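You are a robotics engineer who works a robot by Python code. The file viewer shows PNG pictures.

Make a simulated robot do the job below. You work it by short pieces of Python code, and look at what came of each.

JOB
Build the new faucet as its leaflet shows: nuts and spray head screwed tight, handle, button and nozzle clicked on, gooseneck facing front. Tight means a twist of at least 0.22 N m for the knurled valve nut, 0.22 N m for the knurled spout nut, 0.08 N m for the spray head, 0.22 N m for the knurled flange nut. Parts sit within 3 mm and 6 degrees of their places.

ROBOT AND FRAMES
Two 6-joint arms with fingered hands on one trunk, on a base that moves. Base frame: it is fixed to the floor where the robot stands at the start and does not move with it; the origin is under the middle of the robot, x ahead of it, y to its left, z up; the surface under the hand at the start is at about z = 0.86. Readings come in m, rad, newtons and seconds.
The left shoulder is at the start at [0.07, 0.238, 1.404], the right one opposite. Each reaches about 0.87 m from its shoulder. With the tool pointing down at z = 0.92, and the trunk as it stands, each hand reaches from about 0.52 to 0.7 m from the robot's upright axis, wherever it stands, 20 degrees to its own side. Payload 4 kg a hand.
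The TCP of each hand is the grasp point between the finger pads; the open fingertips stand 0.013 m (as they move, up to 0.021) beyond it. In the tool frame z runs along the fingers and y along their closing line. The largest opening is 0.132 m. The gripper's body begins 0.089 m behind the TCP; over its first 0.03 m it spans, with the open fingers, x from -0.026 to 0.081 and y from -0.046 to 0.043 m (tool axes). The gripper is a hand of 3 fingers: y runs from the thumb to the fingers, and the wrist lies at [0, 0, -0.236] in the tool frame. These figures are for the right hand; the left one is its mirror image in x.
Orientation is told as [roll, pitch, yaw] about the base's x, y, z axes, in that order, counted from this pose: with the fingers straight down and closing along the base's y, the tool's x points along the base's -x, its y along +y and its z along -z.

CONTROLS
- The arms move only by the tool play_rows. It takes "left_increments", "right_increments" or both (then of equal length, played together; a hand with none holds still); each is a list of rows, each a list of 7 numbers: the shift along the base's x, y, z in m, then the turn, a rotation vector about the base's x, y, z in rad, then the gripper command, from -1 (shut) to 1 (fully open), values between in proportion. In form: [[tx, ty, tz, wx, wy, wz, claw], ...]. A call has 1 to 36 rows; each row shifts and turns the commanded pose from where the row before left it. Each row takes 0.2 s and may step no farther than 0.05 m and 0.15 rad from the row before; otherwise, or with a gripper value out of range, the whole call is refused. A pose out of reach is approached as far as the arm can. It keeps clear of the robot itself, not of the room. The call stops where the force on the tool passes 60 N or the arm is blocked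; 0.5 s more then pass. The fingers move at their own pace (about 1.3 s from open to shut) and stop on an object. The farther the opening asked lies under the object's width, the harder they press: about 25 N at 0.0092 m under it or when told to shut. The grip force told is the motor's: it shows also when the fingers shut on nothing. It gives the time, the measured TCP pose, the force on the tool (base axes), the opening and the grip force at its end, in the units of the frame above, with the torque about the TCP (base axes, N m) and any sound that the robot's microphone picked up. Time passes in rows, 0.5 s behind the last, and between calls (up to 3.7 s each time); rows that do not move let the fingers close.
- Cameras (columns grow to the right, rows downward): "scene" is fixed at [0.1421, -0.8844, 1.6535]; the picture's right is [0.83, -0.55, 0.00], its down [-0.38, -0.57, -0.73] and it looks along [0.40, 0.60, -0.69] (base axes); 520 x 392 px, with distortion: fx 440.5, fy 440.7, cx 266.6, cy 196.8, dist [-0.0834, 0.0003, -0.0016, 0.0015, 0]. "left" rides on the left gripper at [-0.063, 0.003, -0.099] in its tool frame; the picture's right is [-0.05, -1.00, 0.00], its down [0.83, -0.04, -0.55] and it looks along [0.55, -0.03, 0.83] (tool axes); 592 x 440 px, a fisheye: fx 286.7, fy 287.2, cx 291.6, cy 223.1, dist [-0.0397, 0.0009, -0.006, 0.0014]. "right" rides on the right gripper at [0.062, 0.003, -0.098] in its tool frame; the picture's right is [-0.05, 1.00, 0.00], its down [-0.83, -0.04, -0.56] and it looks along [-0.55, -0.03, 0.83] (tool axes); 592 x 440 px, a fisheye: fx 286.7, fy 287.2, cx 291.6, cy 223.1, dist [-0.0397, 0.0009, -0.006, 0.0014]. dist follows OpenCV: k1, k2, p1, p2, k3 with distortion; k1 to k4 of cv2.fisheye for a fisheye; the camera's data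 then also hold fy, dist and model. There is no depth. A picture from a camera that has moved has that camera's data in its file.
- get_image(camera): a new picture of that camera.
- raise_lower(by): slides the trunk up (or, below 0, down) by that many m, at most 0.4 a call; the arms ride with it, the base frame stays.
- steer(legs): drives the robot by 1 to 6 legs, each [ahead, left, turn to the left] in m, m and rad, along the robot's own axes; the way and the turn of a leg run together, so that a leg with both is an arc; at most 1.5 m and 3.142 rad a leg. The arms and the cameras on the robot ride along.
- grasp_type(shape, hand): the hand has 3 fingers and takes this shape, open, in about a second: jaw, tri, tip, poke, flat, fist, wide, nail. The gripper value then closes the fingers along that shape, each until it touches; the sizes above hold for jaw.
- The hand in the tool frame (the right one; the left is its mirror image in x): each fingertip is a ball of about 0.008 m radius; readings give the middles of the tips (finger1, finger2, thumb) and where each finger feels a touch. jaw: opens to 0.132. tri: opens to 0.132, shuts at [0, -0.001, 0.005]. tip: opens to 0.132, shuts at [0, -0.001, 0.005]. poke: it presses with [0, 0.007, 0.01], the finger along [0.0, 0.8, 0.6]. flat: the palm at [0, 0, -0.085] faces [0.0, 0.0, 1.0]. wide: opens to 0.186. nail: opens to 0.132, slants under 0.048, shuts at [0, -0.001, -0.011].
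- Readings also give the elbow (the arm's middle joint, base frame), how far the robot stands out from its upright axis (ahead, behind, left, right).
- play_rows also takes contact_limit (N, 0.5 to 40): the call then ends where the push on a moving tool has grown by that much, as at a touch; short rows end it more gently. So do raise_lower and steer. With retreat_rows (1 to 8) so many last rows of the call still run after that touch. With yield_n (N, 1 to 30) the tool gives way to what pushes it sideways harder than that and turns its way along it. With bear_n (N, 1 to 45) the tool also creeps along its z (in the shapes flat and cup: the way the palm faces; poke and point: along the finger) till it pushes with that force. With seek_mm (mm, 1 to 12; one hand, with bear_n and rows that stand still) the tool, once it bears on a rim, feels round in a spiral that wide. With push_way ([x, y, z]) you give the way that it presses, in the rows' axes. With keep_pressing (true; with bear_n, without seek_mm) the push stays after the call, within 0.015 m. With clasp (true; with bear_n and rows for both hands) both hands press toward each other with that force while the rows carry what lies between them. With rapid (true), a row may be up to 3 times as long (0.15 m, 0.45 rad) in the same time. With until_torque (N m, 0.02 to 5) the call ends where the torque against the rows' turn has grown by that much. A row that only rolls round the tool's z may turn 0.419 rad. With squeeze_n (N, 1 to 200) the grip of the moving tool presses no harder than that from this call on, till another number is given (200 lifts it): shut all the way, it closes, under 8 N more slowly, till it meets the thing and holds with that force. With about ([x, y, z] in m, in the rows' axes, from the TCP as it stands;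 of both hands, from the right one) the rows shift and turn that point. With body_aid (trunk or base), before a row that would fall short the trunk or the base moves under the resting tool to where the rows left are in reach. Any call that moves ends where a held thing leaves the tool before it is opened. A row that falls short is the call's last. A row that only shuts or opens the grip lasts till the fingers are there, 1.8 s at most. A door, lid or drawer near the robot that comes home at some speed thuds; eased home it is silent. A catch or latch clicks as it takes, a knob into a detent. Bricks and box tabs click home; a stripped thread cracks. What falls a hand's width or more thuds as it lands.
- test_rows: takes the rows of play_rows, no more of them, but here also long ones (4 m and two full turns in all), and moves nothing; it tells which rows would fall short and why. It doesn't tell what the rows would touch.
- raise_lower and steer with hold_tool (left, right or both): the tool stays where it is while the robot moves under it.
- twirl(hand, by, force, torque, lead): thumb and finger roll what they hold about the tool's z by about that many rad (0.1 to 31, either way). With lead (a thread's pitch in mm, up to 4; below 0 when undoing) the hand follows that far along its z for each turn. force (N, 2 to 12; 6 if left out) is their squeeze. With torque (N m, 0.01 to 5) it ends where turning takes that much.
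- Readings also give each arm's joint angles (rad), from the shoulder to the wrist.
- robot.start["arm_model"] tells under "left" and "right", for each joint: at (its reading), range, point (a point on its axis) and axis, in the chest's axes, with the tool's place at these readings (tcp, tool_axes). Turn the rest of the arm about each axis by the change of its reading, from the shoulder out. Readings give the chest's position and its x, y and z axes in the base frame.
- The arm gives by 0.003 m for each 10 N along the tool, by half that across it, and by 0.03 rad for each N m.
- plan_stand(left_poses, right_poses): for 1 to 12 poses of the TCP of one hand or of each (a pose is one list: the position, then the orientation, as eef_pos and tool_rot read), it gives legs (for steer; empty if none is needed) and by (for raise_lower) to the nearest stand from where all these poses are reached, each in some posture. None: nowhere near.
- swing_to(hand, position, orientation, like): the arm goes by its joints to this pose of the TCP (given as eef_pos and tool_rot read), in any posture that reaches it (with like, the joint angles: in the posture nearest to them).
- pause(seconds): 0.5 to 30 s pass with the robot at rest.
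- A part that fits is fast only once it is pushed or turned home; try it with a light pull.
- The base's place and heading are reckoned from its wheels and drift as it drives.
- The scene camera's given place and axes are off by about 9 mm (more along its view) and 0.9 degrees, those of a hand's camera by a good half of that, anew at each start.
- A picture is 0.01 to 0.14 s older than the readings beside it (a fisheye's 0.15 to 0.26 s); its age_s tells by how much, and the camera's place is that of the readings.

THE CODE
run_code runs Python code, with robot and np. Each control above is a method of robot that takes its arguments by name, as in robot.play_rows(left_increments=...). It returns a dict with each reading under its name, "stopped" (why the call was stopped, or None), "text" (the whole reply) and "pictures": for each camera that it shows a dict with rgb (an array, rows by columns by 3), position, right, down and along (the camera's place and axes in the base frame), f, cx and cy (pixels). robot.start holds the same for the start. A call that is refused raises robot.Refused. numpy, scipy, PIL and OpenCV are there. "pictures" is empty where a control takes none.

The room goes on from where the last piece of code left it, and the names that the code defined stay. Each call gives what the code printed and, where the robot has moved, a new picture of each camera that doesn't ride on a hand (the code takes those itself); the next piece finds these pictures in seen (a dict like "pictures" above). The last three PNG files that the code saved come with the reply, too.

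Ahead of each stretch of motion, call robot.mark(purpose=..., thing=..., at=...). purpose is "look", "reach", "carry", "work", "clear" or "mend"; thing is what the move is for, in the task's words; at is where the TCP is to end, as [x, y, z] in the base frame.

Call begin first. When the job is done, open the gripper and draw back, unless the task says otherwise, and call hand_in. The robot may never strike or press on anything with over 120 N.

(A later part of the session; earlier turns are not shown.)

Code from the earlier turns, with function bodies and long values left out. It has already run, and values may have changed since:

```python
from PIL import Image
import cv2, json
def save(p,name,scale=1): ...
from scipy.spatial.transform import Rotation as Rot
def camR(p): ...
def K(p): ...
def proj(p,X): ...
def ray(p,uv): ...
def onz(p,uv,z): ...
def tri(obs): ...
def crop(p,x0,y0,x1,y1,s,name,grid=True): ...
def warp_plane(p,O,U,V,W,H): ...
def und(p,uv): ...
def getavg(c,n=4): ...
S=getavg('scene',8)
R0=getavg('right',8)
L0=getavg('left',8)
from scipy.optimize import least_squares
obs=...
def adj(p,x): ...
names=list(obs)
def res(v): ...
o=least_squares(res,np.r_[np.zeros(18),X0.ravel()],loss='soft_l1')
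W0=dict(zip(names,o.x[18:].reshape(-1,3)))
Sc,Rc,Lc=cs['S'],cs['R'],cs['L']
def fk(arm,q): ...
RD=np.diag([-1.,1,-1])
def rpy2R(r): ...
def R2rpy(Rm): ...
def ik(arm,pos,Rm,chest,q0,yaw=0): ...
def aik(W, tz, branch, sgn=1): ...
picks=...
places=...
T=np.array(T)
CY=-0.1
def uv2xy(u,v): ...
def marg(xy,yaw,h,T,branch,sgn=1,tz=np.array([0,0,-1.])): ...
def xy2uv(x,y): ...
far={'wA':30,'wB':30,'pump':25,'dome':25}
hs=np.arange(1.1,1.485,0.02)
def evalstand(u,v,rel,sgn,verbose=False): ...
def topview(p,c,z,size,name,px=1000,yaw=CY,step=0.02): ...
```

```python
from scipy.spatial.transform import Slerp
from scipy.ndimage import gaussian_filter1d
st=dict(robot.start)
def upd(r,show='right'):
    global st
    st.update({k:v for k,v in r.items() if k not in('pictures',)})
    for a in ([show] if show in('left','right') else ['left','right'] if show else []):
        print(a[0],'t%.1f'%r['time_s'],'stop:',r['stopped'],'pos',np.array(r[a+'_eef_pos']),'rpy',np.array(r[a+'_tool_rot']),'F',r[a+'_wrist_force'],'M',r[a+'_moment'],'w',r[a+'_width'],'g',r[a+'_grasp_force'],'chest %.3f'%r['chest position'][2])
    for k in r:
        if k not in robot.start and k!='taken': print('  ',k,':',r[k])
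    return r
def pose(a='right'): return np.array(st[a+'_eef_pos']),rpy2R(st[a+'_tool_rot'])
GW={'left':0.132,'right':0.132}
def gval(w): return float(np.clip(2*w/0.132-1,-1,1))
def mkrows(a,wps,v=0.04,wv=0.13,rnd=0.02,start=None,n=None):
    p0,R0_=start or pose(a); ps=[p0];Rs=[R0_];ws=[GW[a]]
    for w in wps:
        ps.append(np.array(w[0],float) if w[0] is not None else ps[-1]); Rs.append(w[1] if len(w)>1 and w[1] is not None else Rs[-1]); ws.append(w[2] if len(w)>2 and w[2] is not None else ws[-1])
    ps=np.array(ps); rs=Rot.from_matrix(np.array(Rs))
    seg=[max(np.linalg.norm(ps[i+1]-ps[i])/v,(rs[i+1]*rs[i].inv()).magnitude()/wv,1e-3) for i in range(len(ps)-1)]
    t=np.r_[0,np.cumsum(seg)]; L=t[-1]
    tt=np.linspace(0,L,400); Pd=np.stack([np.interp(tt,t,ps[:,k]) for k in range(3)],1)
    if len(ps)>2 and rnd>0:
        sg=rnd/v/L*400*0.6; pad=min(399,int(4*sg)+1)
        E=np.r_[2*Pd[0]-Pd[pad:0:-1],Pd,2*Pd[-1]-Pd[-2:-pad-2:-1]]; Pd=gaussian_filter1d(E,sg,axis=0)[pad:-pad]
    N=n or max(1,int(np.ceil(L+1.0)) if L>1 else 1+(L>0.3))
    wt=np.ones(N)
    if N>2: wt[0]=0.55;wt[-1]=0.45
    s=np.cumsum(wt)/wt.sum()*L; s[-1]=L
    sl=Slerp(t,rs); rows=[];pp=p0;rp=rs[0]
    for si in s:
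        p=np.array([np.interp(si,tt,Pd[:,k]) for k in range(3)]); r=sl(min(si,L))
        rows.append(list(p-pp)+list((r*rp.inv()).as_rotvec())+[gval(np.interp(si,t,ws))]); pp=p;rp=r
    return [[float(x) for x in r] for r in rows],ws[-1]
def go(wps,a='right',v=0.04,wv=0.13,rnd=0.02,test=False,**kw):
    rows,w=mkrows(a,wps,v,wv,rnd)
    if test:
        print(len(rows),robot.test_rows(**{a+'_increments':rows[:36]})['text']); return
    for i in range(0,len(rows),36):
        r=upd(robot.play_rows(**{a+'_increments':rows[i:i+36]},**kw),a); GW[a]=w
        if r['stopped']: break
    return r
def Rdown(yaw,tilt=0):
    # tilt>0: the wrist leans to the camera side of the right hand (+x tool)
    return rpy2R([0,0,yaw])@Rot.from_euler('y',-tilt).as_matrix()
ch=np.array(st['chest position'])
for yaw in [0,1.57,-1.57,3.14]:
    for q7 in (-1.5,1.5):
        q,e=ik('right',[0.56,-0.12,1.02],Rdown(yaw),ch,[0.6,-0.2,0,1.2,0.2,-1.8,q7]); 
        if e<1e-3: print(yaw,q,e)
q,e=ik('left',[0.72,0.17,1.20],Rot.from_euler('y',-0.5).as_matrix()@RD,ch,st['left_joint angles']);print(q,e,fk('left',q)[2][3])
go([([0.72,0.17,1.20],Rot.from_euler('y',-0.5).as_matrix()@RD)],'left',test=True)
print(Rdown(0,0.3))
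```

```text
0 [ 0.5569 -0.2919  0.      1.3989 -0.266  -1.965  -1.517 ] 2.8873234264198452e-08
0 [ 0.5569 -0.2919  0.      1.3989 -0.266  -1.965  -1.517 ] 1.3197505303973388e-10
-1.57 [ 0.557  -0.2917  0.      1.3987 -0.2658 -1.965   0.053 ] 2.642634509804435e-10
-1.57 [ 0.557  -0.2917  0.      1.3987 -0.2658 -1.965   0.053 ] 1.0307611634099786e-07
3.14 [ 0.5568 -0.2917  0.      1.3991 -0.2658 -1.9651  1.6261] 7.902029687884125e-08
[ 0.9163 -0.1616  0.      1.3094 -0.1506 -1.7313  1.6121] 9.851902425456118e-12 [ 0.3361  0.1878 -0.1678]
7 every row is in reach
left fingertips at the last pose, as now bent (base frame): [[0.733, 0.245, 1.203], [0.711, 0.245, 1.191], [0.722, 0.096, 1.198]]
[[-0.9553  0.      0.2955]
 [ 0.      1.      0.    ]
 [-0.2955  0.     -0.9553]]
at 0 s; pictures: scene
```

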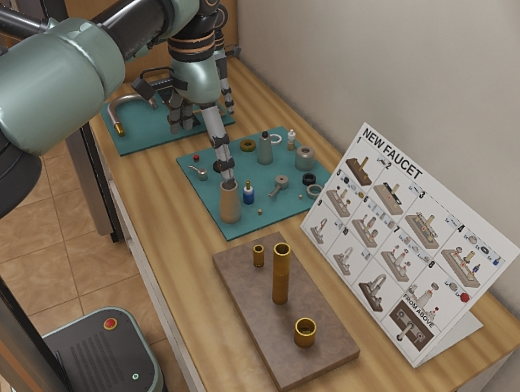

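```python
far={'wA':30,'wB':30,'pump':15,'dome':15}
bp=picks.pop('button')
R=[]
for u in (-0.045,-0.06,-0.08):
  for v in np.arange(-0.24,-0.04,0.02):
    for r in range(-60,-24,4):
        e=evalstand(u,v,np.radians(r),1); R.append((round(e[0],3),e[1],round(e[2],3),round(e[3],2),u,round(v,2),r))
R.sort(reverse=True)
for x in R[:8]: print(x)
picks['button']=bp
x=R[0]; evalstand(x[4],x[5],np.radians(x[6]),1,True)
```

```text
(np.float64(0.001), 'R', np.float64(-0.048), np.float64(1.4), -0.045, np.float64(-0.12), -40)
(np.float64(0.001), 'C2', np.float64(-0.048), np.float64(1.4), -0.045, np.float64(-0.1), -44)
(np.float64(0.0), 'R', np.float64(-0.047), np.float64(1.38), -0.045, np.float64(-0.14), -36)
(np.float64(-0.001), 'fnut', np.float64(-0.055), np.float64(1.38), -0.08, np.float64(-0.1), -48)
(np.float64(-0.001), 'C2', np.float64(-0.048), np.float64(1.4), -0.045, np.float64(-0.08), -48)
(np.float64(-0.002), 'nozzle+', np.float64(-0.06), np.float64(1.4), -0.08, np.float64(-0.08), -52)
(np.float64(-0.002), 'C2', np.float64(-0.054), np.float64(1.38), -0.06, np.float64(-0.14), -40)
(np.float64(-0.002), 'C2', np.float64(-0.055), np.float64(1.42), -0.045, np.float64(-0.06), -52)
flange 0.124 (np.float64(1.1), np.float64(1.48))
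flange+ 0.115 (np.float64(1.18), np.float64(1.48))
ring 0.103 (np.float64(1.3), np.float64(1.48))
ring+ 0.084 (np.float64(1.38), np.float64(1.48))
cart 0.096 (np.float64(1.28), np.float64(1.48))
cart+ 0.081 (np.float64(1.36), np.float64(1.48))
fnut 0.015 (np.float64(1.1), np.float64(1.22))
fnut+ 0.015 (np.float64(1.16), np.float64(1.3))
wA 0.076 (np.float64(1.16), np.float64(1.44))
wA+ 0.076 (np.float64(1.24), np.float64(1.48))
vnut 0.069 (np.float64(1.1), np.float64(1.44))
vnut+ 0.069 (np.float64(1.16), np.float64(1.48))
pump 0.052 (np.float64(1.1), np.float64(1.38))
pump+ 0.052 (np.float64(1.1), np.float64(1.46))
body 0.083 (np.float64(1.38), np.float64(1.48))
body+ 0.029 (np.float64(1.46), np.float64(1.48))
dome 0.057 (np.float64(1.1), np.float64(1.38))
dome+ 0.057 (np.float64(1.12), np.float64(1.46))
nozzle 0.126 (np.float64(1.36), np.float64(1.48))
nozzle+ 0.047 (np.float64(1.44), np.float64(1.48))
wB 0.078 (np.float64(1.1), np.float64(1.36))
wB+ 0.078 (np.float64(1.1), np.float64(1.44))
handle 0.062 (np.float64(1.22), np.float64(1.42))
handle+ 0.062 (np.float64(1.3), np.float64(1.48))
snut 0.017 (np.float64(1.1), np.float64(1.24))
snut+ 0.017 (np.float64(1.16), np.float64(1.32))
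button 0.095 (np.float64(1.4), np.float64(1.48))
button+ 0.013 (np.float64(1.48), np.float64(1.48))
L 0.078 (np.float64(1.32), np.float64(1.48))
L2 0.045 (np.float64(1.44), np.float64(1.48))
C 0.044 (np.float64(1.24), np.float64(1.44))
C2 0.003 None
R 0.001 None
R2 0.001 None
at 0 s; pictures: none, as the robot has not moved
```

```python
IM={}
def snap(name,c,n=3):
    p=getavg(c,n); 
    if c!='scene': p['tool']=pose(c); p['tips']=np.array(st[c+'_fingertips'])
    p['cam']=c; p['odo']=np.array(st['robot x, y, heading']); IM[name]=p; return p
L0['tool']=pose('left');R0['tool']=pose('right');L0['cam']='left';R0['cam']='right';S['cam']='scene'
IM['L0']=L0;IM['R0']=R0;IM['S0']=S
g=uv2xy(0.585,0.404-0.082)
robot.mark(purpose='reach',thing='gasket',at=[g[0],g[1],0.88])
go([([g[0],g[1],0.96],Rdown(-np.pi/2+CY),0.076)],'left')
p=snap('L1','left'); save(p,'a.png',2)
print(p['position'],st['robot x, y, heading'],st['left_fingertips'])
```

```text
l t3.9 stop: None pos [0.6138 0.263  0.9623] rpy [-0.003  0.005 -1.667] F [-0.1, -1.3, -0.2] M [0.01, -0.03, -0.03] w 0.0755 g 0.0 chest 1.403
   left joints allow a turn about the tool's z of : [2.793, -3.142]
[0.6115 0.1997 1.0606] [-0.0049, 0.0033, -0.001] [[-0.0123, 0.0458, 0.005], [0.0122, 0.0458, 0.0043], [0.0008, -0.0461, 0.0036]]
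at 4 s; pictures: scene, a.png
```

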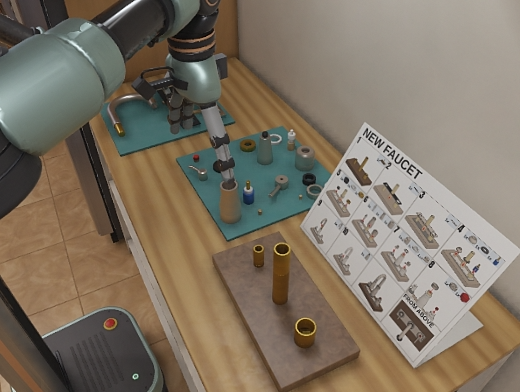

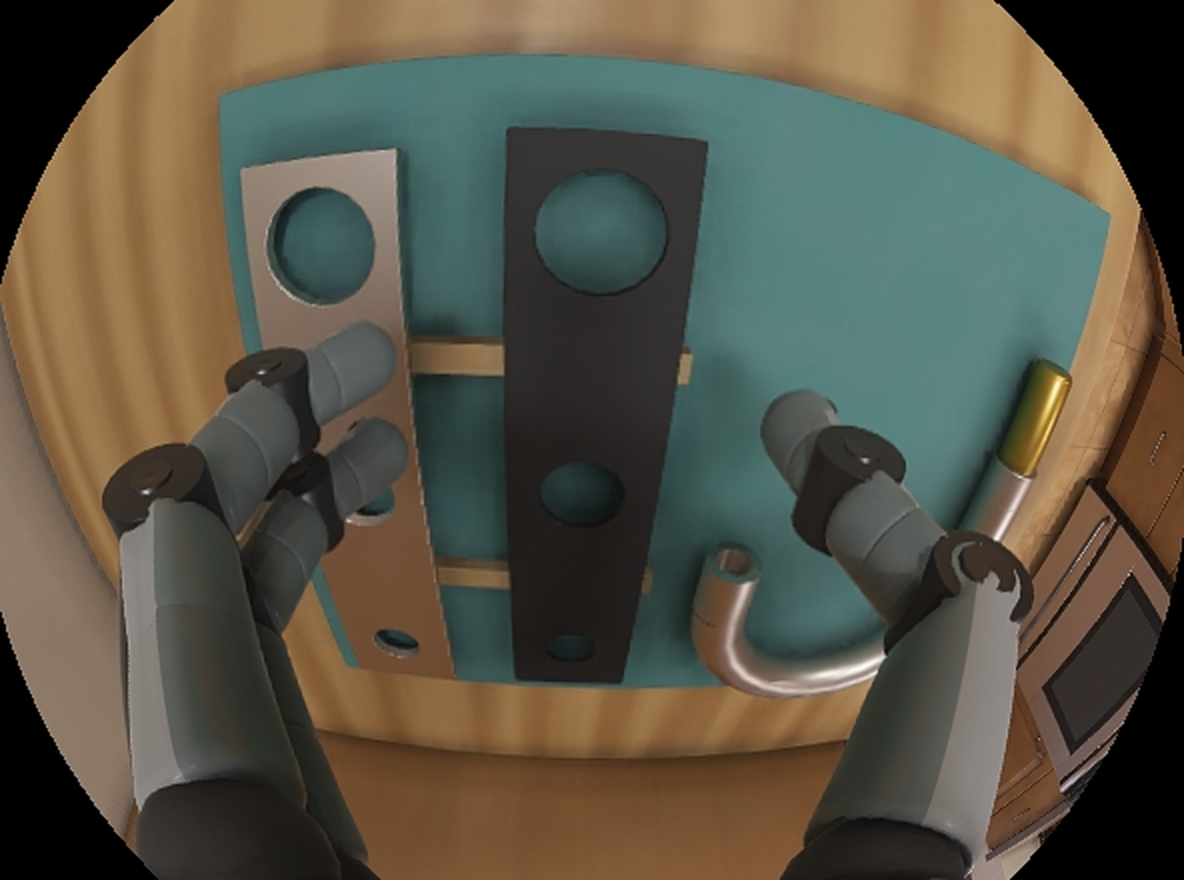

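```python
from scipy.ndimage import map_coordinates, gaussian_filter
CAL={'left':np.zeros(6),'right':np.zeros(6)}
def cal(p,x=None):
    if p['cam']=='scene': return adj(p,CALS if x is None else x)
    if x is None: x=CAL[p['cam']]
    q=dict(p); C=camR(p); U_,_,Vt=np.linalg.svd(C); C=U_@Vt
    q['position']=p['position']+C@x[:3]; C2=C@Rot.from_rotvec(x[3:]).as_matrix()
    q['right'],q['down'],q['along']=C2.T
    return q
CALS=o.x[:6].copy()
def circ(c,r,n=(0,0,1),a=None):
    n=np.array(n,float);n/=np.linalg.norm(n); e1=np.cross([0,1,0],n) if abs(n[1])<.9 else np.cross(n,[1,0,0]); e1/=np.linalg.norm(e1); e2=np.cross(n,e1)
    if a is None: a=np.linspace(0,2*np.pi,72,endpoint=False)
    return np.array(c)+r*(np.cos(a)[:,None]*e1+np.sin(a)[:,None]*e2)
def edges(p,uv,nrm,w=3.0,sign=0,thr=4):
    if 'g' not in p: p['g']=[gaussian_filter(p['rgb'][...,k].astype(float),0.6) for k in range(3)]
    t=np.arange(-w-.5,w+.51,0.25); Q=uv[:,None]+nrm[:,None]*t[None,:,None]
    V=np.stack([map_coordinates(g,[Q[...,1],Q[...,0]],order=1,mode='nearest') for g in p['g']],-1)
    D=V[:,4:]-V[:,:-4]; tt=t[2:-2]
    G=np.linalg.norm(D,axis=-1)/1.73
    if sign: G=np.where(D.sum(-1)*sign>0,G,0)
    G=gaussian_filter1d(G,1.0,axis=1)
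    i=G.argmax(1); ok=(i>0)&(i<len(tt)-1); i=np.clip(i,1,len(tt)-2); k=np.arange(len(i))
    a,b,c=G[k,i-1],G[k,i],G[k,i+1]; off=np.clip(.5*(a-c)/np.minimum(a-2*b+c,-1e-9),-1,1)
    ok&=(b>thr)&(uv[:,0]>1)&(uv[:,1]>1)&(uv[:,0]<p['rgb'].shape[1]-2)&(uv[:,1]<p['rgb'].shape[0]-2)
    return (uv+nrm*(tt[i]+off*.25)[:,None])[ok]
def cedges(p,c,r,w=3,sign=0,a=None,n=(0,0,1),thr=4):
    if a is None: a=np.linspace(0,2*np.pi,72,endpoint=False)
    uv=proj(p,circ(c,r,n,a)); tg=proj(p,circ(c,r,n,a+.01))-uv; out=proj(p,circ(c,r*1.02,n,a))-uv
    nr=np.stack([tg[:,1],-tg[:,0]],1); nr/=np.linalg.norm(nr,axis=1,keepdims=True); nr*=np.sign((nr*out).sum(1))[:,None]
    return edges(p,uv,nr,w,sign,thr)
def cres(p,E,c,r):
    X=onz(p,E,c[2]); d=X[:,:2]-np.array(c[:2]); rr=np.linalg.norm(d,axis=1)
    Y=np.c_[np.array(c[:2])+d/rr[:,None]*r,np.full(len(d),c[2])]
    u=proj(p,Y); Tg=np.c_[-d[:,1],d[:,0],0*rr]/rr[:,None]; tg=proj(p,Y+Tg*1e-4)-u; tg/=np.linalg.norm(tg,axis=1,keepdims=True)
    e=E-u; return e[:,0]*tg[:,1]-e[:,1]*tg[:,0]
def fitc(p,c,r,free='xyr',ws=(5,2.5,1.5),sign=0,a=None,thr=4):
    v=np.r_[c,r].astype(float); ix=['xyzr'.index(k) for k in free]
    for w in ws:
        E=cedges(p,v[:3],v[3],w,sign,a,thr=thr)
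        def f(x):
            u=v.copy();u[ix]=x;return cres(p,E,u[:3],u[3])
        o_=least_squares(f,v[ix],loss='cauchy',f_scale=0.4,x_scale=1e-3); v[ix]=o_.x
    e=np.abs(o_.fun); return v,E[e<0.8],(int((e<0.8).sum()),round(float(np.sqrt(np.mean(e[e<0.8]**2))),2))
def show(p,box,s,name,curves=(),pts=()):
    x0,y0,x1,y1=[int(t) for t in box]; x0=max(x0,0);y0=max(y0,0)
    crop(p,x0,y0,x1,y1,s,name); im=np.array(Image.open(name))
    f=lambda uv:((np.array(uv)-[x0,y0]+.5)*s)
    for i,cv in enumerate(curves):
        for u in f(proj(p,cv)): cv2.circle(im,(int(u[0]),int(u[1])),1,[(255,0,0),(0,255,0),(255,0,255),(0,255,255)][i%4],-1)
    for E in pts:
        for u in f(E): cv2.circle(im,(int(u[0]),int(u[1])),1,(255,255,0),-1)
    Image.fromarray(im).save(name)
def ballcurve(p,c,r,a=None):
    d=c-p['position']; D=np.linalg.norm(d); d/=D
    return circ(c-d*r*r/D,r*np.sqrt(1-(r/D)**2),d,a)
def tipsW(p): return p['tool'][0]+p['tips']@p['tool'][1].T
L0['tips']=np.array(robot.start['left_fingertips']);R0['tips']=np.array(robot.start['right_fingertips'])
L1=IM['L1']
show(cal(L1),(100,50,450,260),4,'a.png',[ballcurve(cal(L1),t,.008) for t in tipsW(L1)])
show(cal(R0),(120,150,490,260),3.5,'b.png',[ballcurve(cal(R0),t,.008) for t in tipsW(R0)])
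```

```text
at 4 s; pictures: a.png, b.png
```

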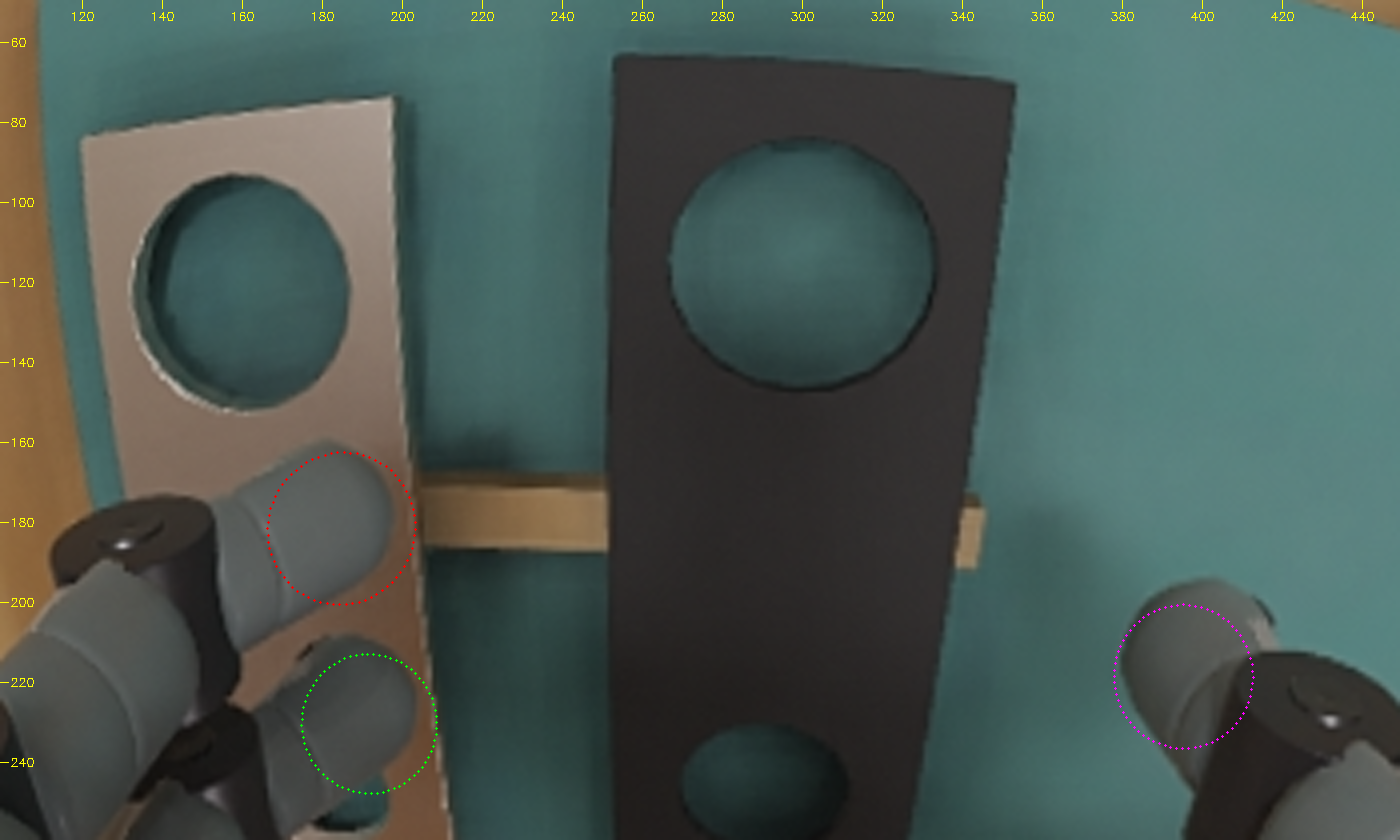

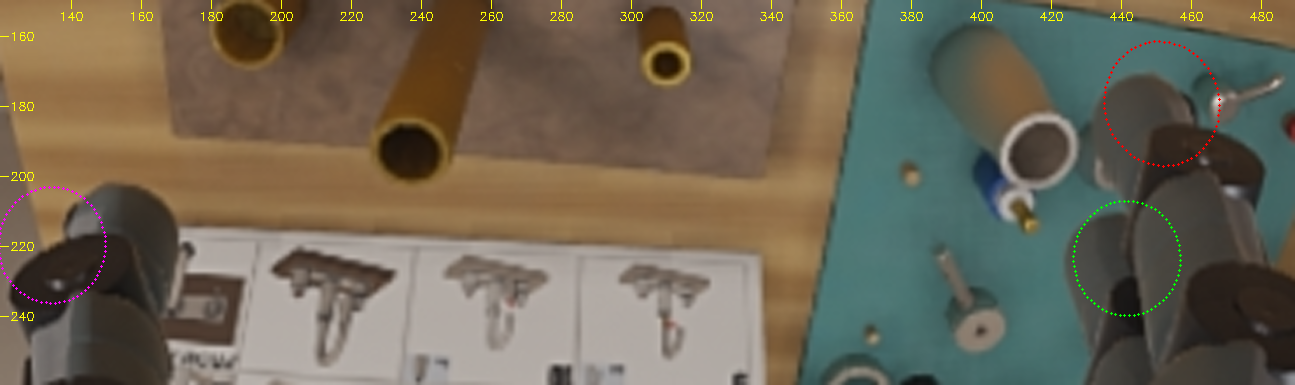

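```python
PT={}  # point obs: name -> {img:uv}
for n,d in obs.items(): PT[n]={{'S':'S0','R':'R0','L':'L0'}[c]:np.array(uv) for c,uv in d.items()}
for n,uv in dict(gk1=(253.2,63.3),gk2=(353.3,70.7),pl1=(119.7,83.7),pl2=(197.8,73.3),mat2A=(554.7,106.7),mat2B=(109.3,48.3),gtip=(367.5,280)).items(): PT[n]['L1']=np.array(uv)
WP={n:W0[n].copy() for n in names}
CE={};WC={}
TIP={'L1':[(180,179.5),(186.5,226),(398.5,212.5)],'R0':[(446,190),(437,227),(155,219)]}
ODO={0:np.zeros(3)}   # correction of the odometry frame for each stand: x,y,yaw about the robot
for k in IM: IM[k]['stand']=0
def wcam(p,x=None,od=None):
    q=cal(p,x)
    if p['cam']=='scene': return q
    od=ODO[p['stand']] if od is None else od
    Rz=Rot.from_euler('z',od[2]).as_matrix(); c0=np.array([0.5,-0.3,0])
    q['position']=Rz@(q['position']-c0)+c0+np.r_[od[:2],0]
    for k in ['right','down','along']: q[k]=Rz@q[k]
    return q
def nudge(q,x):
    q=dict(q); Rm=Rot.from_rotvec(x[3:]).as_matrix(); q['position']=q['position']+x[:3]
    for k in ['right','down','along']: q[k]=Rm@q[k]
    return q
NUD={}
def BA(verbose=True,extra=None,nfev=25):
    global CALS
    pn=list(PT);cn=list(CE); ims=sorted({i for d in list(PT.values())+list(CE.values()) for i in d if IM[i]['cam']!='scene'}); sts=[s for s in ODO if s!=0]
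    x0=np.r_[CALS,CAL['left'],CAL['right'],np.ravel([WP[n] for n in pn]),np.ravel([WC[n] for n in cn]),np.ravel([ODO[s] for s in sts]),np.ravel([NUD.get(i,np.zeros(6)) for i in ims])]
    def unpack(v):
        k=18;wp=dict(zip(pn,v[k:k+3*len(pn)].reshape(-1,3)));k+=3*len(pn)
        wc=dict(zip(cn,v[k:k+4*len(cn)].reshape(-1,4)));k+=4*len(cn)
        od=dict(zip(sts,v[k:k+3*len(sts)].reshape(-1,3)));od[0]=np.zeros(3);k+=3*len(sts)
        nu=dict(zip(ims,v[k:].reshape(-1,6)))
        return {'scene':v[:6],'left':v[6:12],'right':v[12:18]},wp,wc,od,nu
    allim={i for d in list(PT.values())+list(CE.values()) for i in d}
    byim={i:[n for n in pn if i in PT[n]] for i in allim}
    def f(v,parts=False):
        C,wp,wc,od,nu=unpack(v); cm={}
        for i in allim:
            p=IM[i]; cm[i]=cal(p,C['scene']) if p['cam']=='scene' else nudge(wcam(p,C[p['cam']],od[p['stand']]),nu[i])
        r={}
        for i in sorted(allim):
            if byim[i]: r['p',i]=((proj(cm[i],[wp[n] for n in byim[i]])-[PT[n][i] for n in byim[i]])/0.5).ravel()
        for n in cn:
            for i,E in CE[n].items(): r[n,i]=cres(cm[i],E,wc[n][:3],wc[n][3])/0.25*np.sqrt(6/max(len(E),6))
        for i,uv in TIP.items(): r['tip',i]=((proj(cal(IM[i],C[IM[i]['cam']]),tipsW(IM[i]))-uv)/2.5).ravel()
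        r['prior']=np.r_[v[:18]/np.r_[[.007]*3,[.009]*3,[.004,.004,.007],[.006]*3,[.004,.004,.007],[.006]*3],np.ravel([nu[i]/np.r_[[.0005]*3,[.002]*3] for i in ims]),np.ravel([od[s]/[.02,.02,.03] for s in sts])]
        z={n:x[2] for n,x in wp.items()}
        r['lvl']=np.array([z['matA']-z['matB'],z['matA']-z['mat2A'],z['matA']-z['mat2B'],z['b1']-z['b2'],z['b1']-z['b3'],z['b1']-z['b4'],z['gk1']-z['gk2'],z['pl1']-z['pl2']])/.0005
        if extra: r['extra']=np.array(extra(wp,wc))
        return r if parts else np.concatenate(list(r.values()))
    o_=least_squares(f,x0,loss='soft_l1',x_scale=1e-3,max_nfev=nfev)
    C,wp,wc,od,nu=unpack(o_.x); CALS=C['scene'].copy();CAL['left']=C['left'].copy();CAL['right']=C['right'].copy();WP.update(wp);WC.update(wc);ODO.update(od);NUD.update(nu)
    sd=np.sqrt(np.diag(np.linalg.pinv(o_.jac.T@o_.jac)))
    print('cost',o_.cost,len(o_.fun)); print('S',CALS*1e3,'\nL',CAL['left']*1e3,sd[6:12]*1e3,'\nR',CAL['right']*1e3,sd[12:18]*1e3)
    if verbose:
        print({str(k):round(float(np.sqrt(np.mean(x**2))),1) for k,x in f(o_.x,True).items() if np.sqrt(np.mean(x**2))>1})
        for n in cn: print(n,WC[n],list(CE[n]))
        print(od)
def addc(n,img,c=None,r=None,**kw):
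    q=wcam(IM[img]); c0=WC[n] if c is None else np.r_[c,r]
    v,E,e=fitc(q,c0[:3],c0[3],**kw); CE.setdefault(n,{})[img]=E[::max(1,len(E)//24)]
    if n not in WC: WC[n]=v
    print(n,img,v,e); return v
BA()
print({n:WP[n] for n in ['gk1','gk2','pl1','pl2','mat2A','matA','b1','pC']})
for n,uvv,r,z in [('gR',(0.585,0.302),.02,.881),('gC',(0.585,0.404),.0165,.881),('gL',(.585,.506),.013,.881),('dR',(.676,.306),.0205,.884),('dC',(.676,.408),.0165,.884)]:
    for im in ['L1','L0']:
        if (n,im)==('gR','L0'): continue
        addc(n,im,np.r_[uv2xy(*uvv),z],r)
BA()
print({n:WP[n] for n in ['gk1','gk2','pl1','pl2','mat2A','matA','b1','pC']})
topview(wcam(L1),uv2xy(0.56,0.39),WP['gk1'][2],0.40,'a.png');
```

```text
cost 20.5024946285028 228
S [ -1.4327  -3.4043   2.3263  10.3619  -7.2294 -11.2369] 
L [ 0.3308  0.8629  4.1597 -2.6322  2.3829 -1.4149] [0.7389 0.9566 1.1934 3.4222 3.1554 3.0683] 
R [ -4.9157  -1.3238 -13.6061   0.7237   2.2909   0.1068] [1.1579 1.2701 1.5875 3.6484 3.0235 3.2466]
{}
{0: array([0., 0., 0.])}
{'gk1': array([0.6332, 0.2068, 0.8826]), 'gk2': array([0.574 , 0.2131, 0.8825]), 'pl1': array([0.7237, 0.2024, 0.8859]), 'pl2': array([0.6668, 0.2084, 0.886 ]), 'mat2A': array([0.3645, 0.2096, 0.871 ]), 'matA': array([ 0.4577, -0.2573,  0.8709]), 'b1': array([ 0.3483, -0.6279,  0.8918]), 'pC': array([ 0.4559, -0.4744,  1.0487])}
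gR L1 [0.6071 0.2427 0.881  0.0202] (60, 0.23)
gC L1 [0.6175 0.3462 0.881  0.0168] (43, 0.32)
gC L0 [0.6191 0.3434 0.881  0.0137] (45, 0.3)
gL L1 [0.6283 0.4496 0.881  0.013 ] (36, 0.21)
gL L0 [0.6289 0.4417 0.881  0.0071] (67, 0.26)
dR L1 [0.6998 0.2369 0.884  0.0208] (72, 0.2)
dR L0 [0.6983 0.2366 0.884  0.0204] (72, 0.19)
dC L1 [0.7145 0.3352 0.884  0.0212] (25, 0.43)
dC L0 [0.7086 0.3354 0.884  0.0144] (56, 0.36)
cost 322.9001691308179 517
S [ -1.1689  -3.1845   3.4552   9.8706  -6.5573 -11.2433] 
L [-0.2038 -0.449   3.6902 -9.7044  3.4642  0.3462] [0.7212 0.8658 1.244  3.6579 3.2262 3.0072] 
R [ -5.0243  -1.0806 -14.0056   1.0555   2.2711  -0.0324] [1.1423 1.3018 1.5529 3.6799 3.0589 3.2715]
{"('gC', 'L0')": 2.4, "('gL', 'L0')": 3.4, "('dC', 'L1')": 1.3, "('dC', 'L0')": 7.6}
gR [0.6102 0.2149 0.9978 0.0067] ['L1']
gC [0.6177 0.3437 0.8836 0.0163] ['L1', 'L0']
gL [0.6293 0.4519 0.8807 0.013 ] ['L1', 'L0']
dR [0.6985 0.2359 0.8859 0.0204] ['L1', 'L0']
dC [0.7161 0.3369 0.882  0.0211] ['L1', 'L0']
{0: array([0., 0., 0.])}
{'gk1': array([0.6333, 0.2068, 0.8828]), 'gk2': array([0.5744, 0.2132, 0.8827]), 'pl1': array([0.7237, 0.2023, 0.8857]), 'pl2': array([0.6669, 0.2083, 0.8857]), 'mat2A': array([0.3644, 0.2102, 0.8709]), 'matA': array([ 0.4577, -0.2572,  0.8707]), 'b1': array([ 0.3481, -0.628 ,  0.8926]), 'pC': array([ 0.4557, -0.4744,  1.0494])}
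at 4 s; pictures: a.png
```

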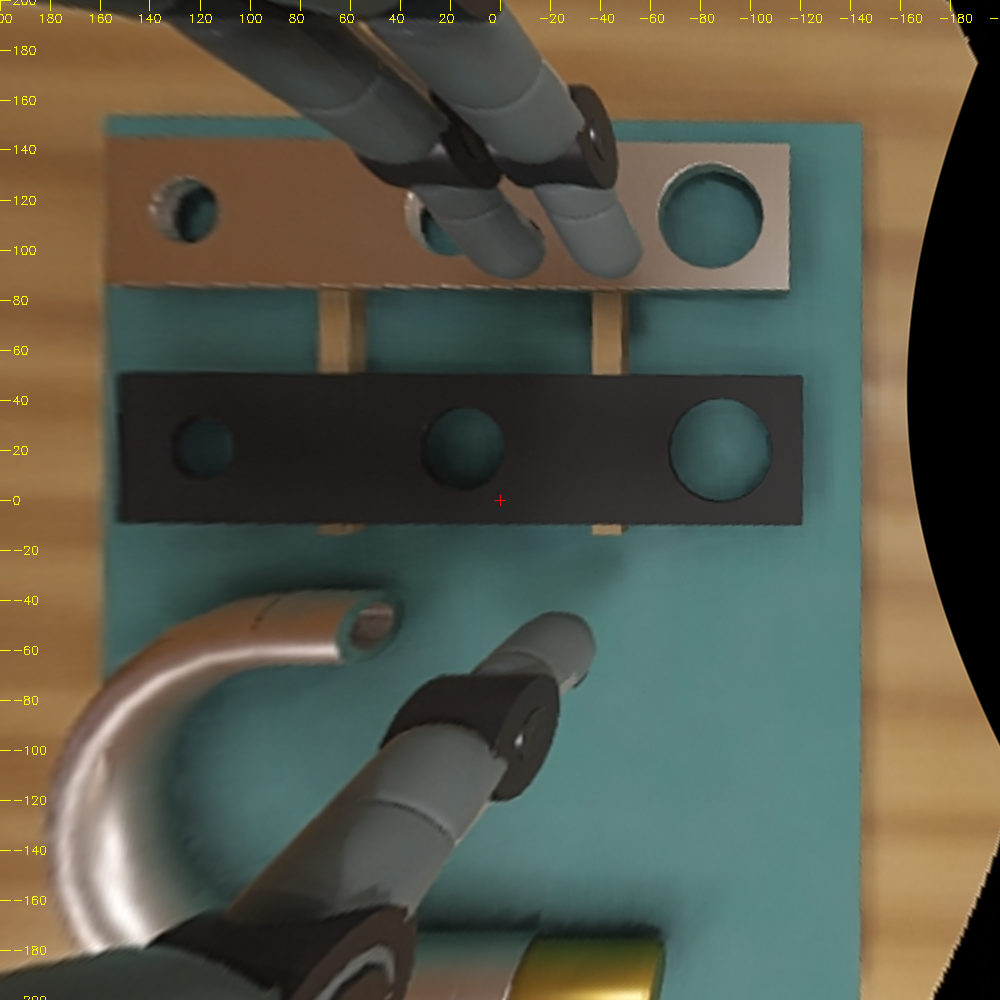

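```python
for n in ['gR','gC','gL','dC']: CE.pop(n);WC.pop(n)
BA()
q=wcam(L1); gR=fitc(q,(0.607,0.2427,WP['gk1'][2]),.0202)[0]; print(gR)
ev=np.array([np.sin(-CY),np.cos(CY),0]); eu=np.array([np.cos(CY),np.sin(CY),0]); ez=np.array([0,0,1.])
g=gR[:3]+ev*(0.1016-0.087)
go([([g[0],g[1],0.905],Rdown(-np.pi/2+CY),0.074)],'left',v=0.03)
p=snap('L2','left');p['stand']=0; save(p,'a.png',2)
```

```text
cost 24.519602005439882 276
S [ -1.483   -3.3034   2.4698  10.0234  -7.5737 -11.0429] 
L [ 0.2352  1.0173  4.2828 -1.448   2.7818 -1.4551] [0.7389 0.9487 1.1853 3.2533 3.1968 3.0834] 
R [ -4.8685  -1.3371 -13.5655   0.4613   2.2291  -0.1429] [1.1657 1.2663 1.6082 3.6361 3.0439 3.259 ]
{}
dR [0.6982 0.2361 0.8859 0.0204] ['L1', 'L0']
{0: array([0., 0., 0.])}
[0.6072 0.2423 0.8827 0.02  ]
l t5.0 stop: None pos [0.6083 0.2579 0.9041] rpy [-0.002 -0.006 -1.667] F [-0.3, 0.2, 0.0] M [0.01, 0.0, -0.01] w 0.0745 g 0.1 chest 1.403
   left joints allow a turn about the tool's z of : [2.793, -3.142]
at 5 s; pictures: scene, a.png
```

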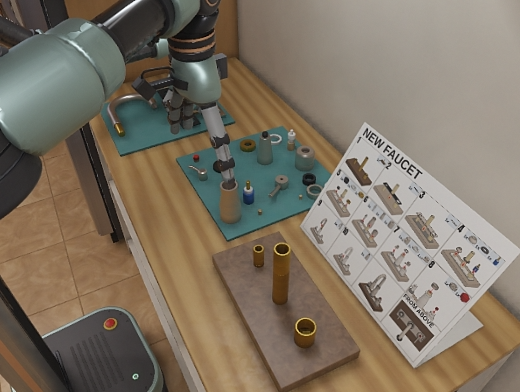

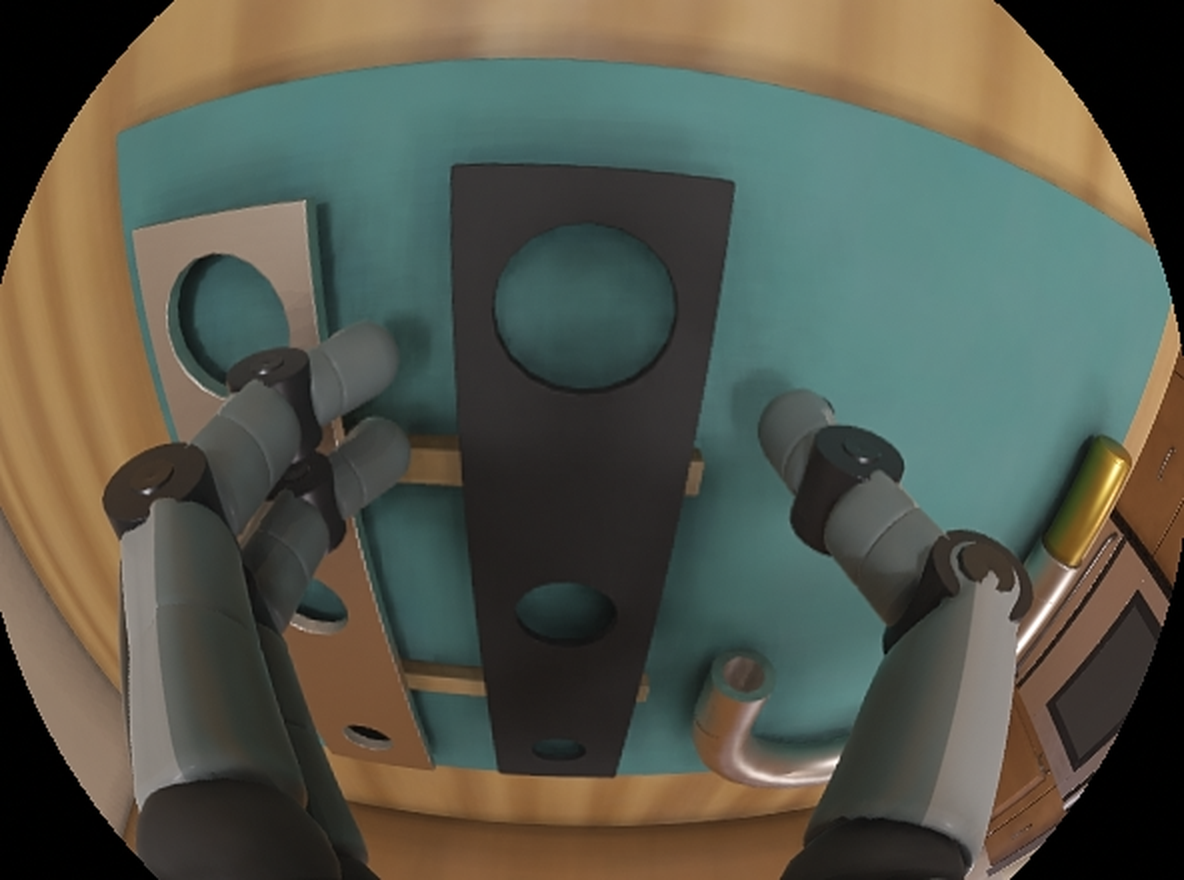

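```python
def h2(*uv): return (np.array(uv,float)+.5)/2-.5
for n,uv in dict(gk1=(452.5,165),gk2=(734.5,182),pl1=(132,231),pl2=(305.5,199.5),mat2B=(117,133.5)).items(): PT[n]['L2']=h2(*uv)
BA(); print({n:WP[n] for n in ['gk1','gk2','pl1','pl2','mat2A']})
def vc(name): return nudge(wcam(IM[name]),NUD.get(name,np.zeros(6)))
gR=fitc(wcam(IM['L2']),(0.607,0.2427,WP['gk1'][2]),.0202)[0]; print(gR)
g=gR[:3]+ev*(0.1016-0.087); zt=WP['gk1'][2]-0.002+0.0045
r=go([([g[0],g[1],zt],Rdown(-np.pi/2+CY),0.068)],'left',v=0.01,contact_limit=4)
def grip(a,w,n=1,**kw):
    r=upd(robot.play_rows(**{a+'_increments':[[0,0,0,0,0,0,gval(w)]]*n},**kw),a); GW[a]=w; return r
if not r['stopped']:
    r=grip('left',0.0); print(r['text'])
```

```text
cost 28.926115306707143 292
S [ -1.7103  -3.6984   4.333    7.9391  -7.2852 -10.3011] 
L [ 0.2136  1.3979  4.7036 -0.5431  3.6231 -1.3825] [0.7187 0.8973 1.1234 3.1395 3.1758 2.9734] 
R [ -4.8374  -1.3792 -13.7681   0.8073   1.1438  -1.648 ] [1.1196 1.2122 1.5432 3.6305 2.8963 3.2696]
{}
dR [0.6979 0.2364 0.8838 0.0204] ['L1', 'L0']
{0: array([0., 0., 0.])}
{'gk1': array([0.6326, 0.2069, 0.8807]), 'gk2': array([0.5736, 0.213 , 0.8806]), 'pl1': array([0.7236, 0.2031, 0.8834]), 'pl2': array([0.6664, 0.2087, 0.8835]), 'mat2A': array([0.3636, 0.2095, 0.8691])}
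[0.6062 0.2413 0.8807 0.0197]
l t6.4 stop: None pos [0.6076 0.2552 0.8842] rpy [ 0.     0.005 -1.679] F [-0.3, 1.0, -0.2] M [-0.02, -0.02, 0.01] w 0.0678 g 0.2 chest 1.403
   left_touch : [None, [0.0063, 0.0442, 0.0141], None]
   left joints allow a turn about the tool's z of : [2.793, -3.142]
l t7.5 stop: None pos [0.6074 0.2553 0.8839] rpy [ 0.     0.005 -1.679] F [0.0, -0.5, 1.1] M [-0.01, -0.07, 0.02] w 0.055 g 24.9 chest 1.403
   left_mean force : [0.35, 0.14, 0.3]
   left_touch : [[-0.0118, 0.0313, 0.0051], [0.011, 0.0298, 0.0051], [0.0, -0.03, 0.0037]]
   right_mean force : [0.09, 0.14, -0.05]
   left joints allow a turn about the tool's z of : [2.793, -3.142]
time_s: 7.5
left_eef_pos: [0.6074, 0.2553, 0.8839]
left_tool_rot: [0.0, 0.005, -1.679]
left_wrist_force: [0.0, -0.5, 1.1]
left_mean force: [0.35, 0.14, 0.3]
left_moment: [-0.01, -0.07, 0.02]
left_width: 0.055
left_grasp_force: 24.9
left_shape: jaw
left_fingertips: [[-0.0126, 0.0366, 0.0051], [0.0125, 0.0348, 0.0053], [0.0001, -0.036, 0.004]]
left_touch: [[-0.0118, 0.0313, 0.0051], [0.011, 0.0298, 0.0051], [0.0, -0.03, 0.0037]]
left_joint angles: [0.668, 0.033, 0.0, 0.836, 0.024, -1.501, -0.129]
left_elbow: [0.2914, 0.249, 1.1715]
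right_eef_pos: [0.3603, -0.3949, 1.2668]
right_tool_rot: [0.003, 0.001, -0.001]
right_wrist_force: [0.6, -1.1, 0.3]
right_mean force: [0.09, 0.14, -0.05]
right_moment: [0.05, 0.0, -0.01]
right_width: 0.1316
right_grasp_force: 0.1
right_shape: jaw
right_fingertips: [[0.0124, 0.0741, 0.0053], [-0.0116, 0.0744, 0.0055], [-0.0007, -0.0747, 0.0038]]
right_joint angles: [0.234, 1.768, 0.0, 2.201, -1.274, 1.646, 2.189]
right_elbow: [0.0848, -0.5524, 1.4725]
left joints allow a turn about the tool's z of: [2.793, -3.142]
trunk travel left (down, up): [-0.85, 0.09]
robot x, y, heading: [-0.0049, 0.0033, -0.001]
stands out: [0.678, 0.235, 0.296, 0.628]
chest position: [0.0034, -0.0005, 1.4032]
chest axes: [[1.0, 0.0, -0.0024], [0.0, 1.0, 0.0009], [0.0024, -0.0009, 1.0]]
at 8 s; pictures: scene
```

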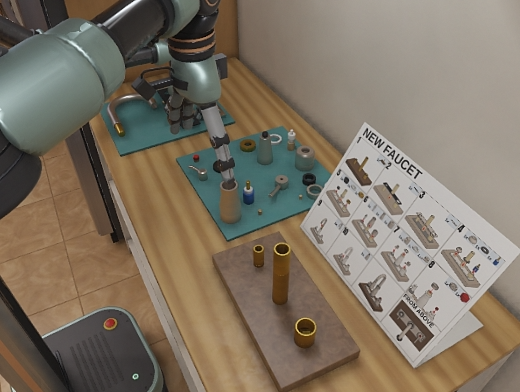

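```python
robot.mark(purpose='carry',thing='gasket',at=[0.445,-0.56,0.90])
p0,R0_=pose('left')
r=go([(p0+[0,0,0.02],),(p0+[0.0,0,0.05],)],'left',v=0.02)
print(st['left_touch'] if 'left_touch' in r else None,st['left_fingertips'])
p=snap('L3','left');p['stand']=0; save(p,'a.png',2)
```

```text
l t8.7 stop: None pos [0.6092 0.254  0.9336] rpy [-0.001  0.    -1.677] F [0.9, 0.4, -0.5] M [-0.03, 0.0, 0.01] w 0.0545 g 25.0 chest 1.403
   left_touch : [[-0.0125, 0.0309, 0.0049], [0.0096, 0.0297, 0.0042], [-0.0002, -0.0293, 0.0032]]
   left joints allow a turn about the tool's z of : [2.793, -3.142]
[[-0.0125, 0.0309, 0.0049], [0.0096, 0.0297, 0.0042], [-0.0002, -0.0293, 0.0032]] [[-0.0126, 0.0366, 0.0051], [0.0117, 0.0361, 0.0047], [0.0004, -0.0344, 0.0027]]
at 9 s; pictures: scene, a.png
```

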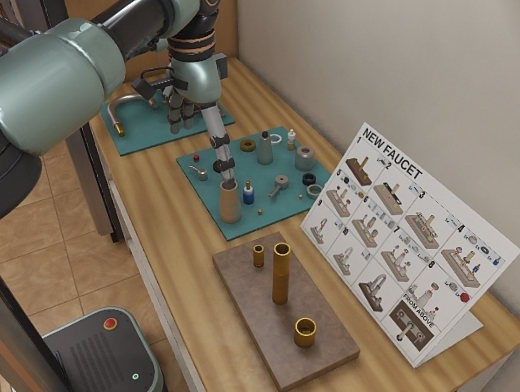

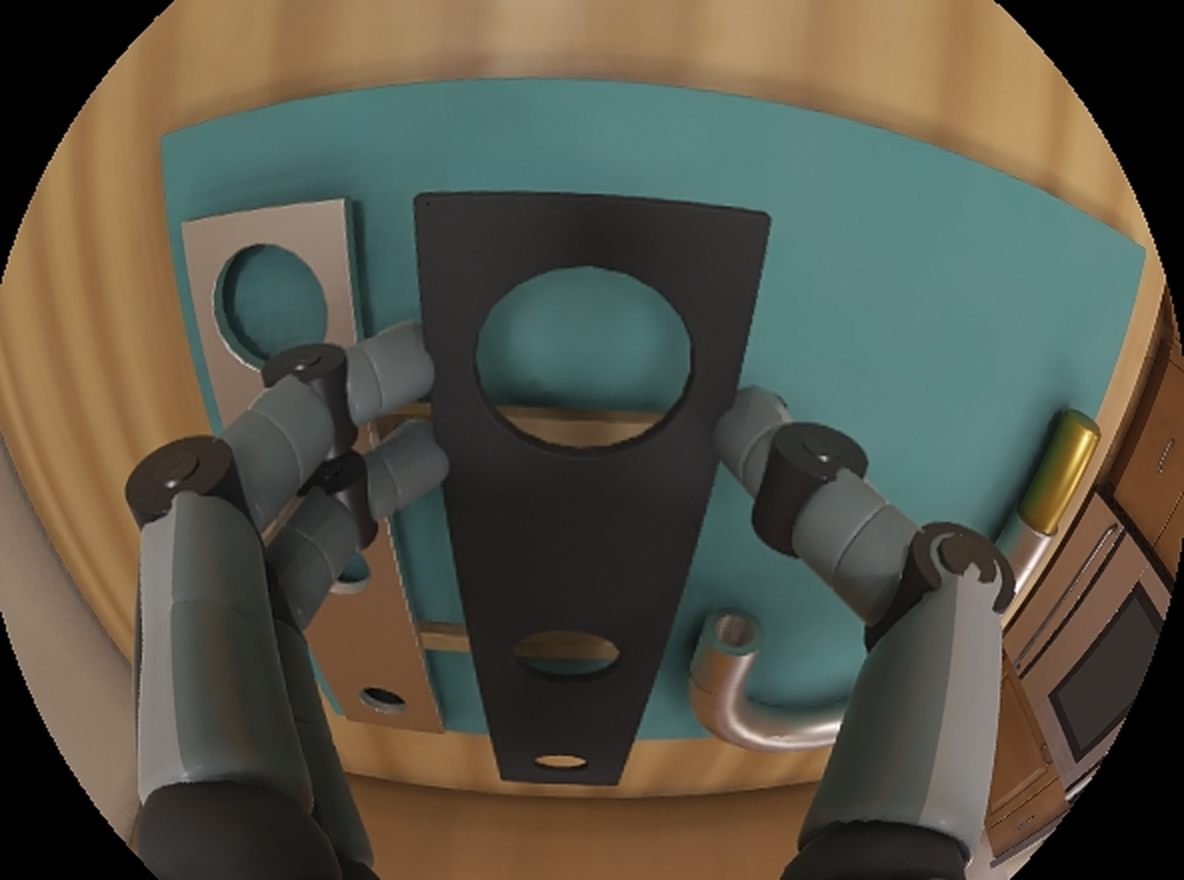

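```python
def fitmodel(p,mfun,x0,prior=None,ws=(6,3,1.5),thr=4,fs=0.5):
    # mfun(x)-> points(N,3), tangents(N,3) ; edges are searched along image normals
    x=np.array(x0,float); ps=p if isinstance(p,list) else [p]
    for w in ws:
        D=[]
        for q in ps:
            X,Tg=mfun(x,q); uv=proj(q,X); tg=proj(q,X+Tg*1e-4)-uv; nr=np.stack([tg[:,1],-tg[:,0]],1); nr/=np.linalg.norm(nr,axis=1,keepdims=True)
            E,ok=edges2(q,uv,nr,w,thr); D.append((q,E,ok,nr))
        def f(y,pr=True):
            r=[((proj(q,mfun(y,q)[0])-E)*nr).sum(1)[ok] for q,E,ok,nr in D]
            return np.concatenate(r+([np.array(prior(y))] if prior and pr else []))
        o_=least_squares(f,x,loss='cauchy',f_scale=fs,x_scale=1e-3); x=o_.x
    e=np.abs(f(x,False)); sd=np.sqrt(np.diag(np.linalg.pinv(o_.jac.T@o_.jac)))*0.5
    return x,[E[ok] for q,E,ok,nr in D],(int((e<.8).sum()),len(e),round(float(np.sqrt(np.mean(e[e<.8]**2))),2)),sd
def edges2(p,uv,nrm,w=3.0,thr=4):
    if 'g' not in p: p['g']=[gaussian_filter(p['rgb'][...,k].astype(float),0.6) for k in range(3)]
    t=np.arange(-w-.5,w+.51,0.25); Q=uv[:,None]+nrm[:,None]*t[None,:,None]
    V=np.stack([map_coordinates(g,[Q[...,1],Q[...,0]],order=1,mode='nearest') for g in p['g']],-1)
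    G=gaussian_filter1d(np.linalg.norm(V[:,4:]-V[:,:-4],axis=-1)/1.73,1.0,axis=1); tt=t[2:-2]
    i=G.argmax(1); ok=(i>0)&(i<len(tt)-1); i=np.clip(i,1,len(tt)-2); k=np.arange(len(i))
    a,b,c=G[k,i-1],G[k,i],G[k,i+1]; off=np.clip(.5*(a-c)/np.minimum(a-2*b+c,-1e-9),-1,1)
    ok&=(b>thr)&(uv[:,0]>1)&(uv[:,1]>1)&(uv[:,0]<p['rgb'].shape[1]-2)&(uv[:,1]<p['rgb'].shape[0]-2)
    return uv+nrm*(tt[i]+off*.25)[:,None],ok
AA=np.linspace(0,2*np.pi,48,endpoint=False)
def platemodel(x,q,dims):
    # x: centre of top face, rpy ; local y along the length (+y = small hole)
    hw,hl,sp,rR,rC,rL,th=dims
    Rm=Rot.from_euler('xyz',x[3:6]).as_matrix(); cl=Rm.T@(q['position']-x[:3]); X=[];Tg=[]
    for y,r in [(-sp,rR),(0,rC),(sp,rL)]:
        n=np.c_[np.cos(AA),np.sin(AA),0*AA]; P_=n*r+[0,y,0]
        P_[:,2]=np.where(((cl-P_)*n).sum(1)<0,-th,0); X.append(P_);Tg.append(np.c_[-n[:,1],n[:,0],0*AA])
    for s in (-1,1):
        t=np.linspace(-hl*.97,hl*.97,40); X.append(np.c_[0*t+s*hw,t,0*t-(th if s*cl[0]>hw else 0)]);Tg.append(np.tile([0,1.,0],(40,1)))
        t=np.linspace(-hw*.9,hw*.9,14); X.append(np.c_[t,0*t+s*hl,0*t-(th if s*cl[1]>hl else 0)]);Tg.append(np.tile([1.,0,0],(14,1)))
    return np.concatenate(X)@Rm.T+x[:3],np.concatenate(Tg)@Rm.T
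x0=np.r_[gR[:3]+ev*.1016,0,0,CY,.0297,.135,.1016,.0198,.0163,.013,.003]
x,E,e,sd=fitmodel([vc('L1'),vc('L2')],lambda x,q:platemodel(x,q,x[6:]),x0,prior=lambda x:[(x[8]-.1016)*3000])
print(x,e,sd); GD=x[6:].copy()
q=wcam(IM['L3']); x0=x[:6]+np.r_[pose('left')[0]-p0,0,0,0]
xg,E,e,sd=fitmodel(q,lambda x,q:platemodel(x,q,GD),x0,ws=(10,6,3,1.5)); print(xg,e,sd)
show(q,(180,80,420,410),3,'a.png',[platemodel(xg,q,GD)[0]])
def totool(a,c,Rm):
    p,R_=pose(a); return R_.T@(c-p),R_.T@Rm
HG=totool('left',xg[:3],Rot.from_euler('xyz',xg[3:6]).as_matrix()); print(HG)
for n in ['pL','pC','pR','b1']: print(n,WP[n],xy2uv(*WP[n][:2]))
g=WP['pC']+(WP['pR']-WP['pL'])*[1,1,0]/.2032*.087
for v,h in [(-.08,-55),(-.08,-60),(-.10,-55),(-.11,-52),(-.12,-52)]:
    print(v,h,[np.round(marg(uv2xy(-.045,v),np.radians(h)+CY,H,np.array([[g[0],g[1],1.07],[g[0],g[1],.9]]),0)[0],3) for H in (1.3,1.35,1.40)])
    print('   plate',[np.round(marg(uv2xy(-.045,v),np.radians(hh)+CY,1.32,np.array([[.70,.25,.885]]),0)[0],3) for hh in (-15,-20,-25,-30,-35)])
```

```text
[ 0.6171  0.3453  0.8797 -0.0016 -0.0039 -0.1024  0.0301  0.1363  0.1034  0.02    0.0169  0.0129  0.0004] (411, 417, 0.29) [0.0001 0.0003 0.0003 0.0012 0.0052 0.0004 0.0001 0.0003 0.0003 0.0001 0.0001 0.0002 0.0002]
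[ 0.6167  0.3437  0.9263 -0.0793  0.0071 -0.105 ] (177, 187, 0.3) [0.0001 0.0001 0.0001 0.0008 0.0049 0.0006]
(array([ 0.09  , -0.0021,  0.0073]), array([[ 0.0012,  0.9969,  0.0793],
       [ 1.    , -0.0017,  0.006 ],
       [ 0.0061,  0.0793, -0.9968]]))
pL [ 0.4702 -0.3739  0.943 ] [ 0.5051 -0.3251]
pC [ 0.4559 -0.475   1.0485] [ 0.501  -0.4271]
pR [ 0.4409 -0.5752  0.9363] [ 0.4961 -0.5283]
b1 [ 0.3483 -0.6293  0.8914] [ 0.4094 -0.5914]
-0.08 -55 [array([-0.014,  0.019]), array([0.009, 0.004]), array([ 0.034, -0.015])]
   plate [array([-0.01]), array([0.003]), array([0.013]), array([0.021]), array([0.026])]
-0.08 -60 [array([-0.035,  0.039]), array([-0.011,  0.023]), array([0.016, 0.004])]
   plate [array([-0.01]), array([0.003]), array([0.013]), array([0.021]), array([0.026])]
-0.1 -55 [array([-0.031,  0.035]), array([-0.008,  0.02 ]), array([0.019, 0.001])]
   plate [array([-0.016]), array([-0.004]), array([0.006]), array([0.013]), array([0.018])]
-0.11 -52 [array([-0.027,  0.031]), array([-0.004,  0.016]), array([ 0.023, -0.003])]
   plate [array([-0.019]), array([-0.007]), array([0.002]), array([0.009]), array([0.014])]
-0.12 -52 [array([-0.035,  0.039]), array([-0.011,  0.024]), array([0.016, 0.004])]
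   plate [array([-0.022]), array([-0.011]), array([-0.002]), array([0.005]), array([0.009])]
at 9 s; pictures: a.png
```

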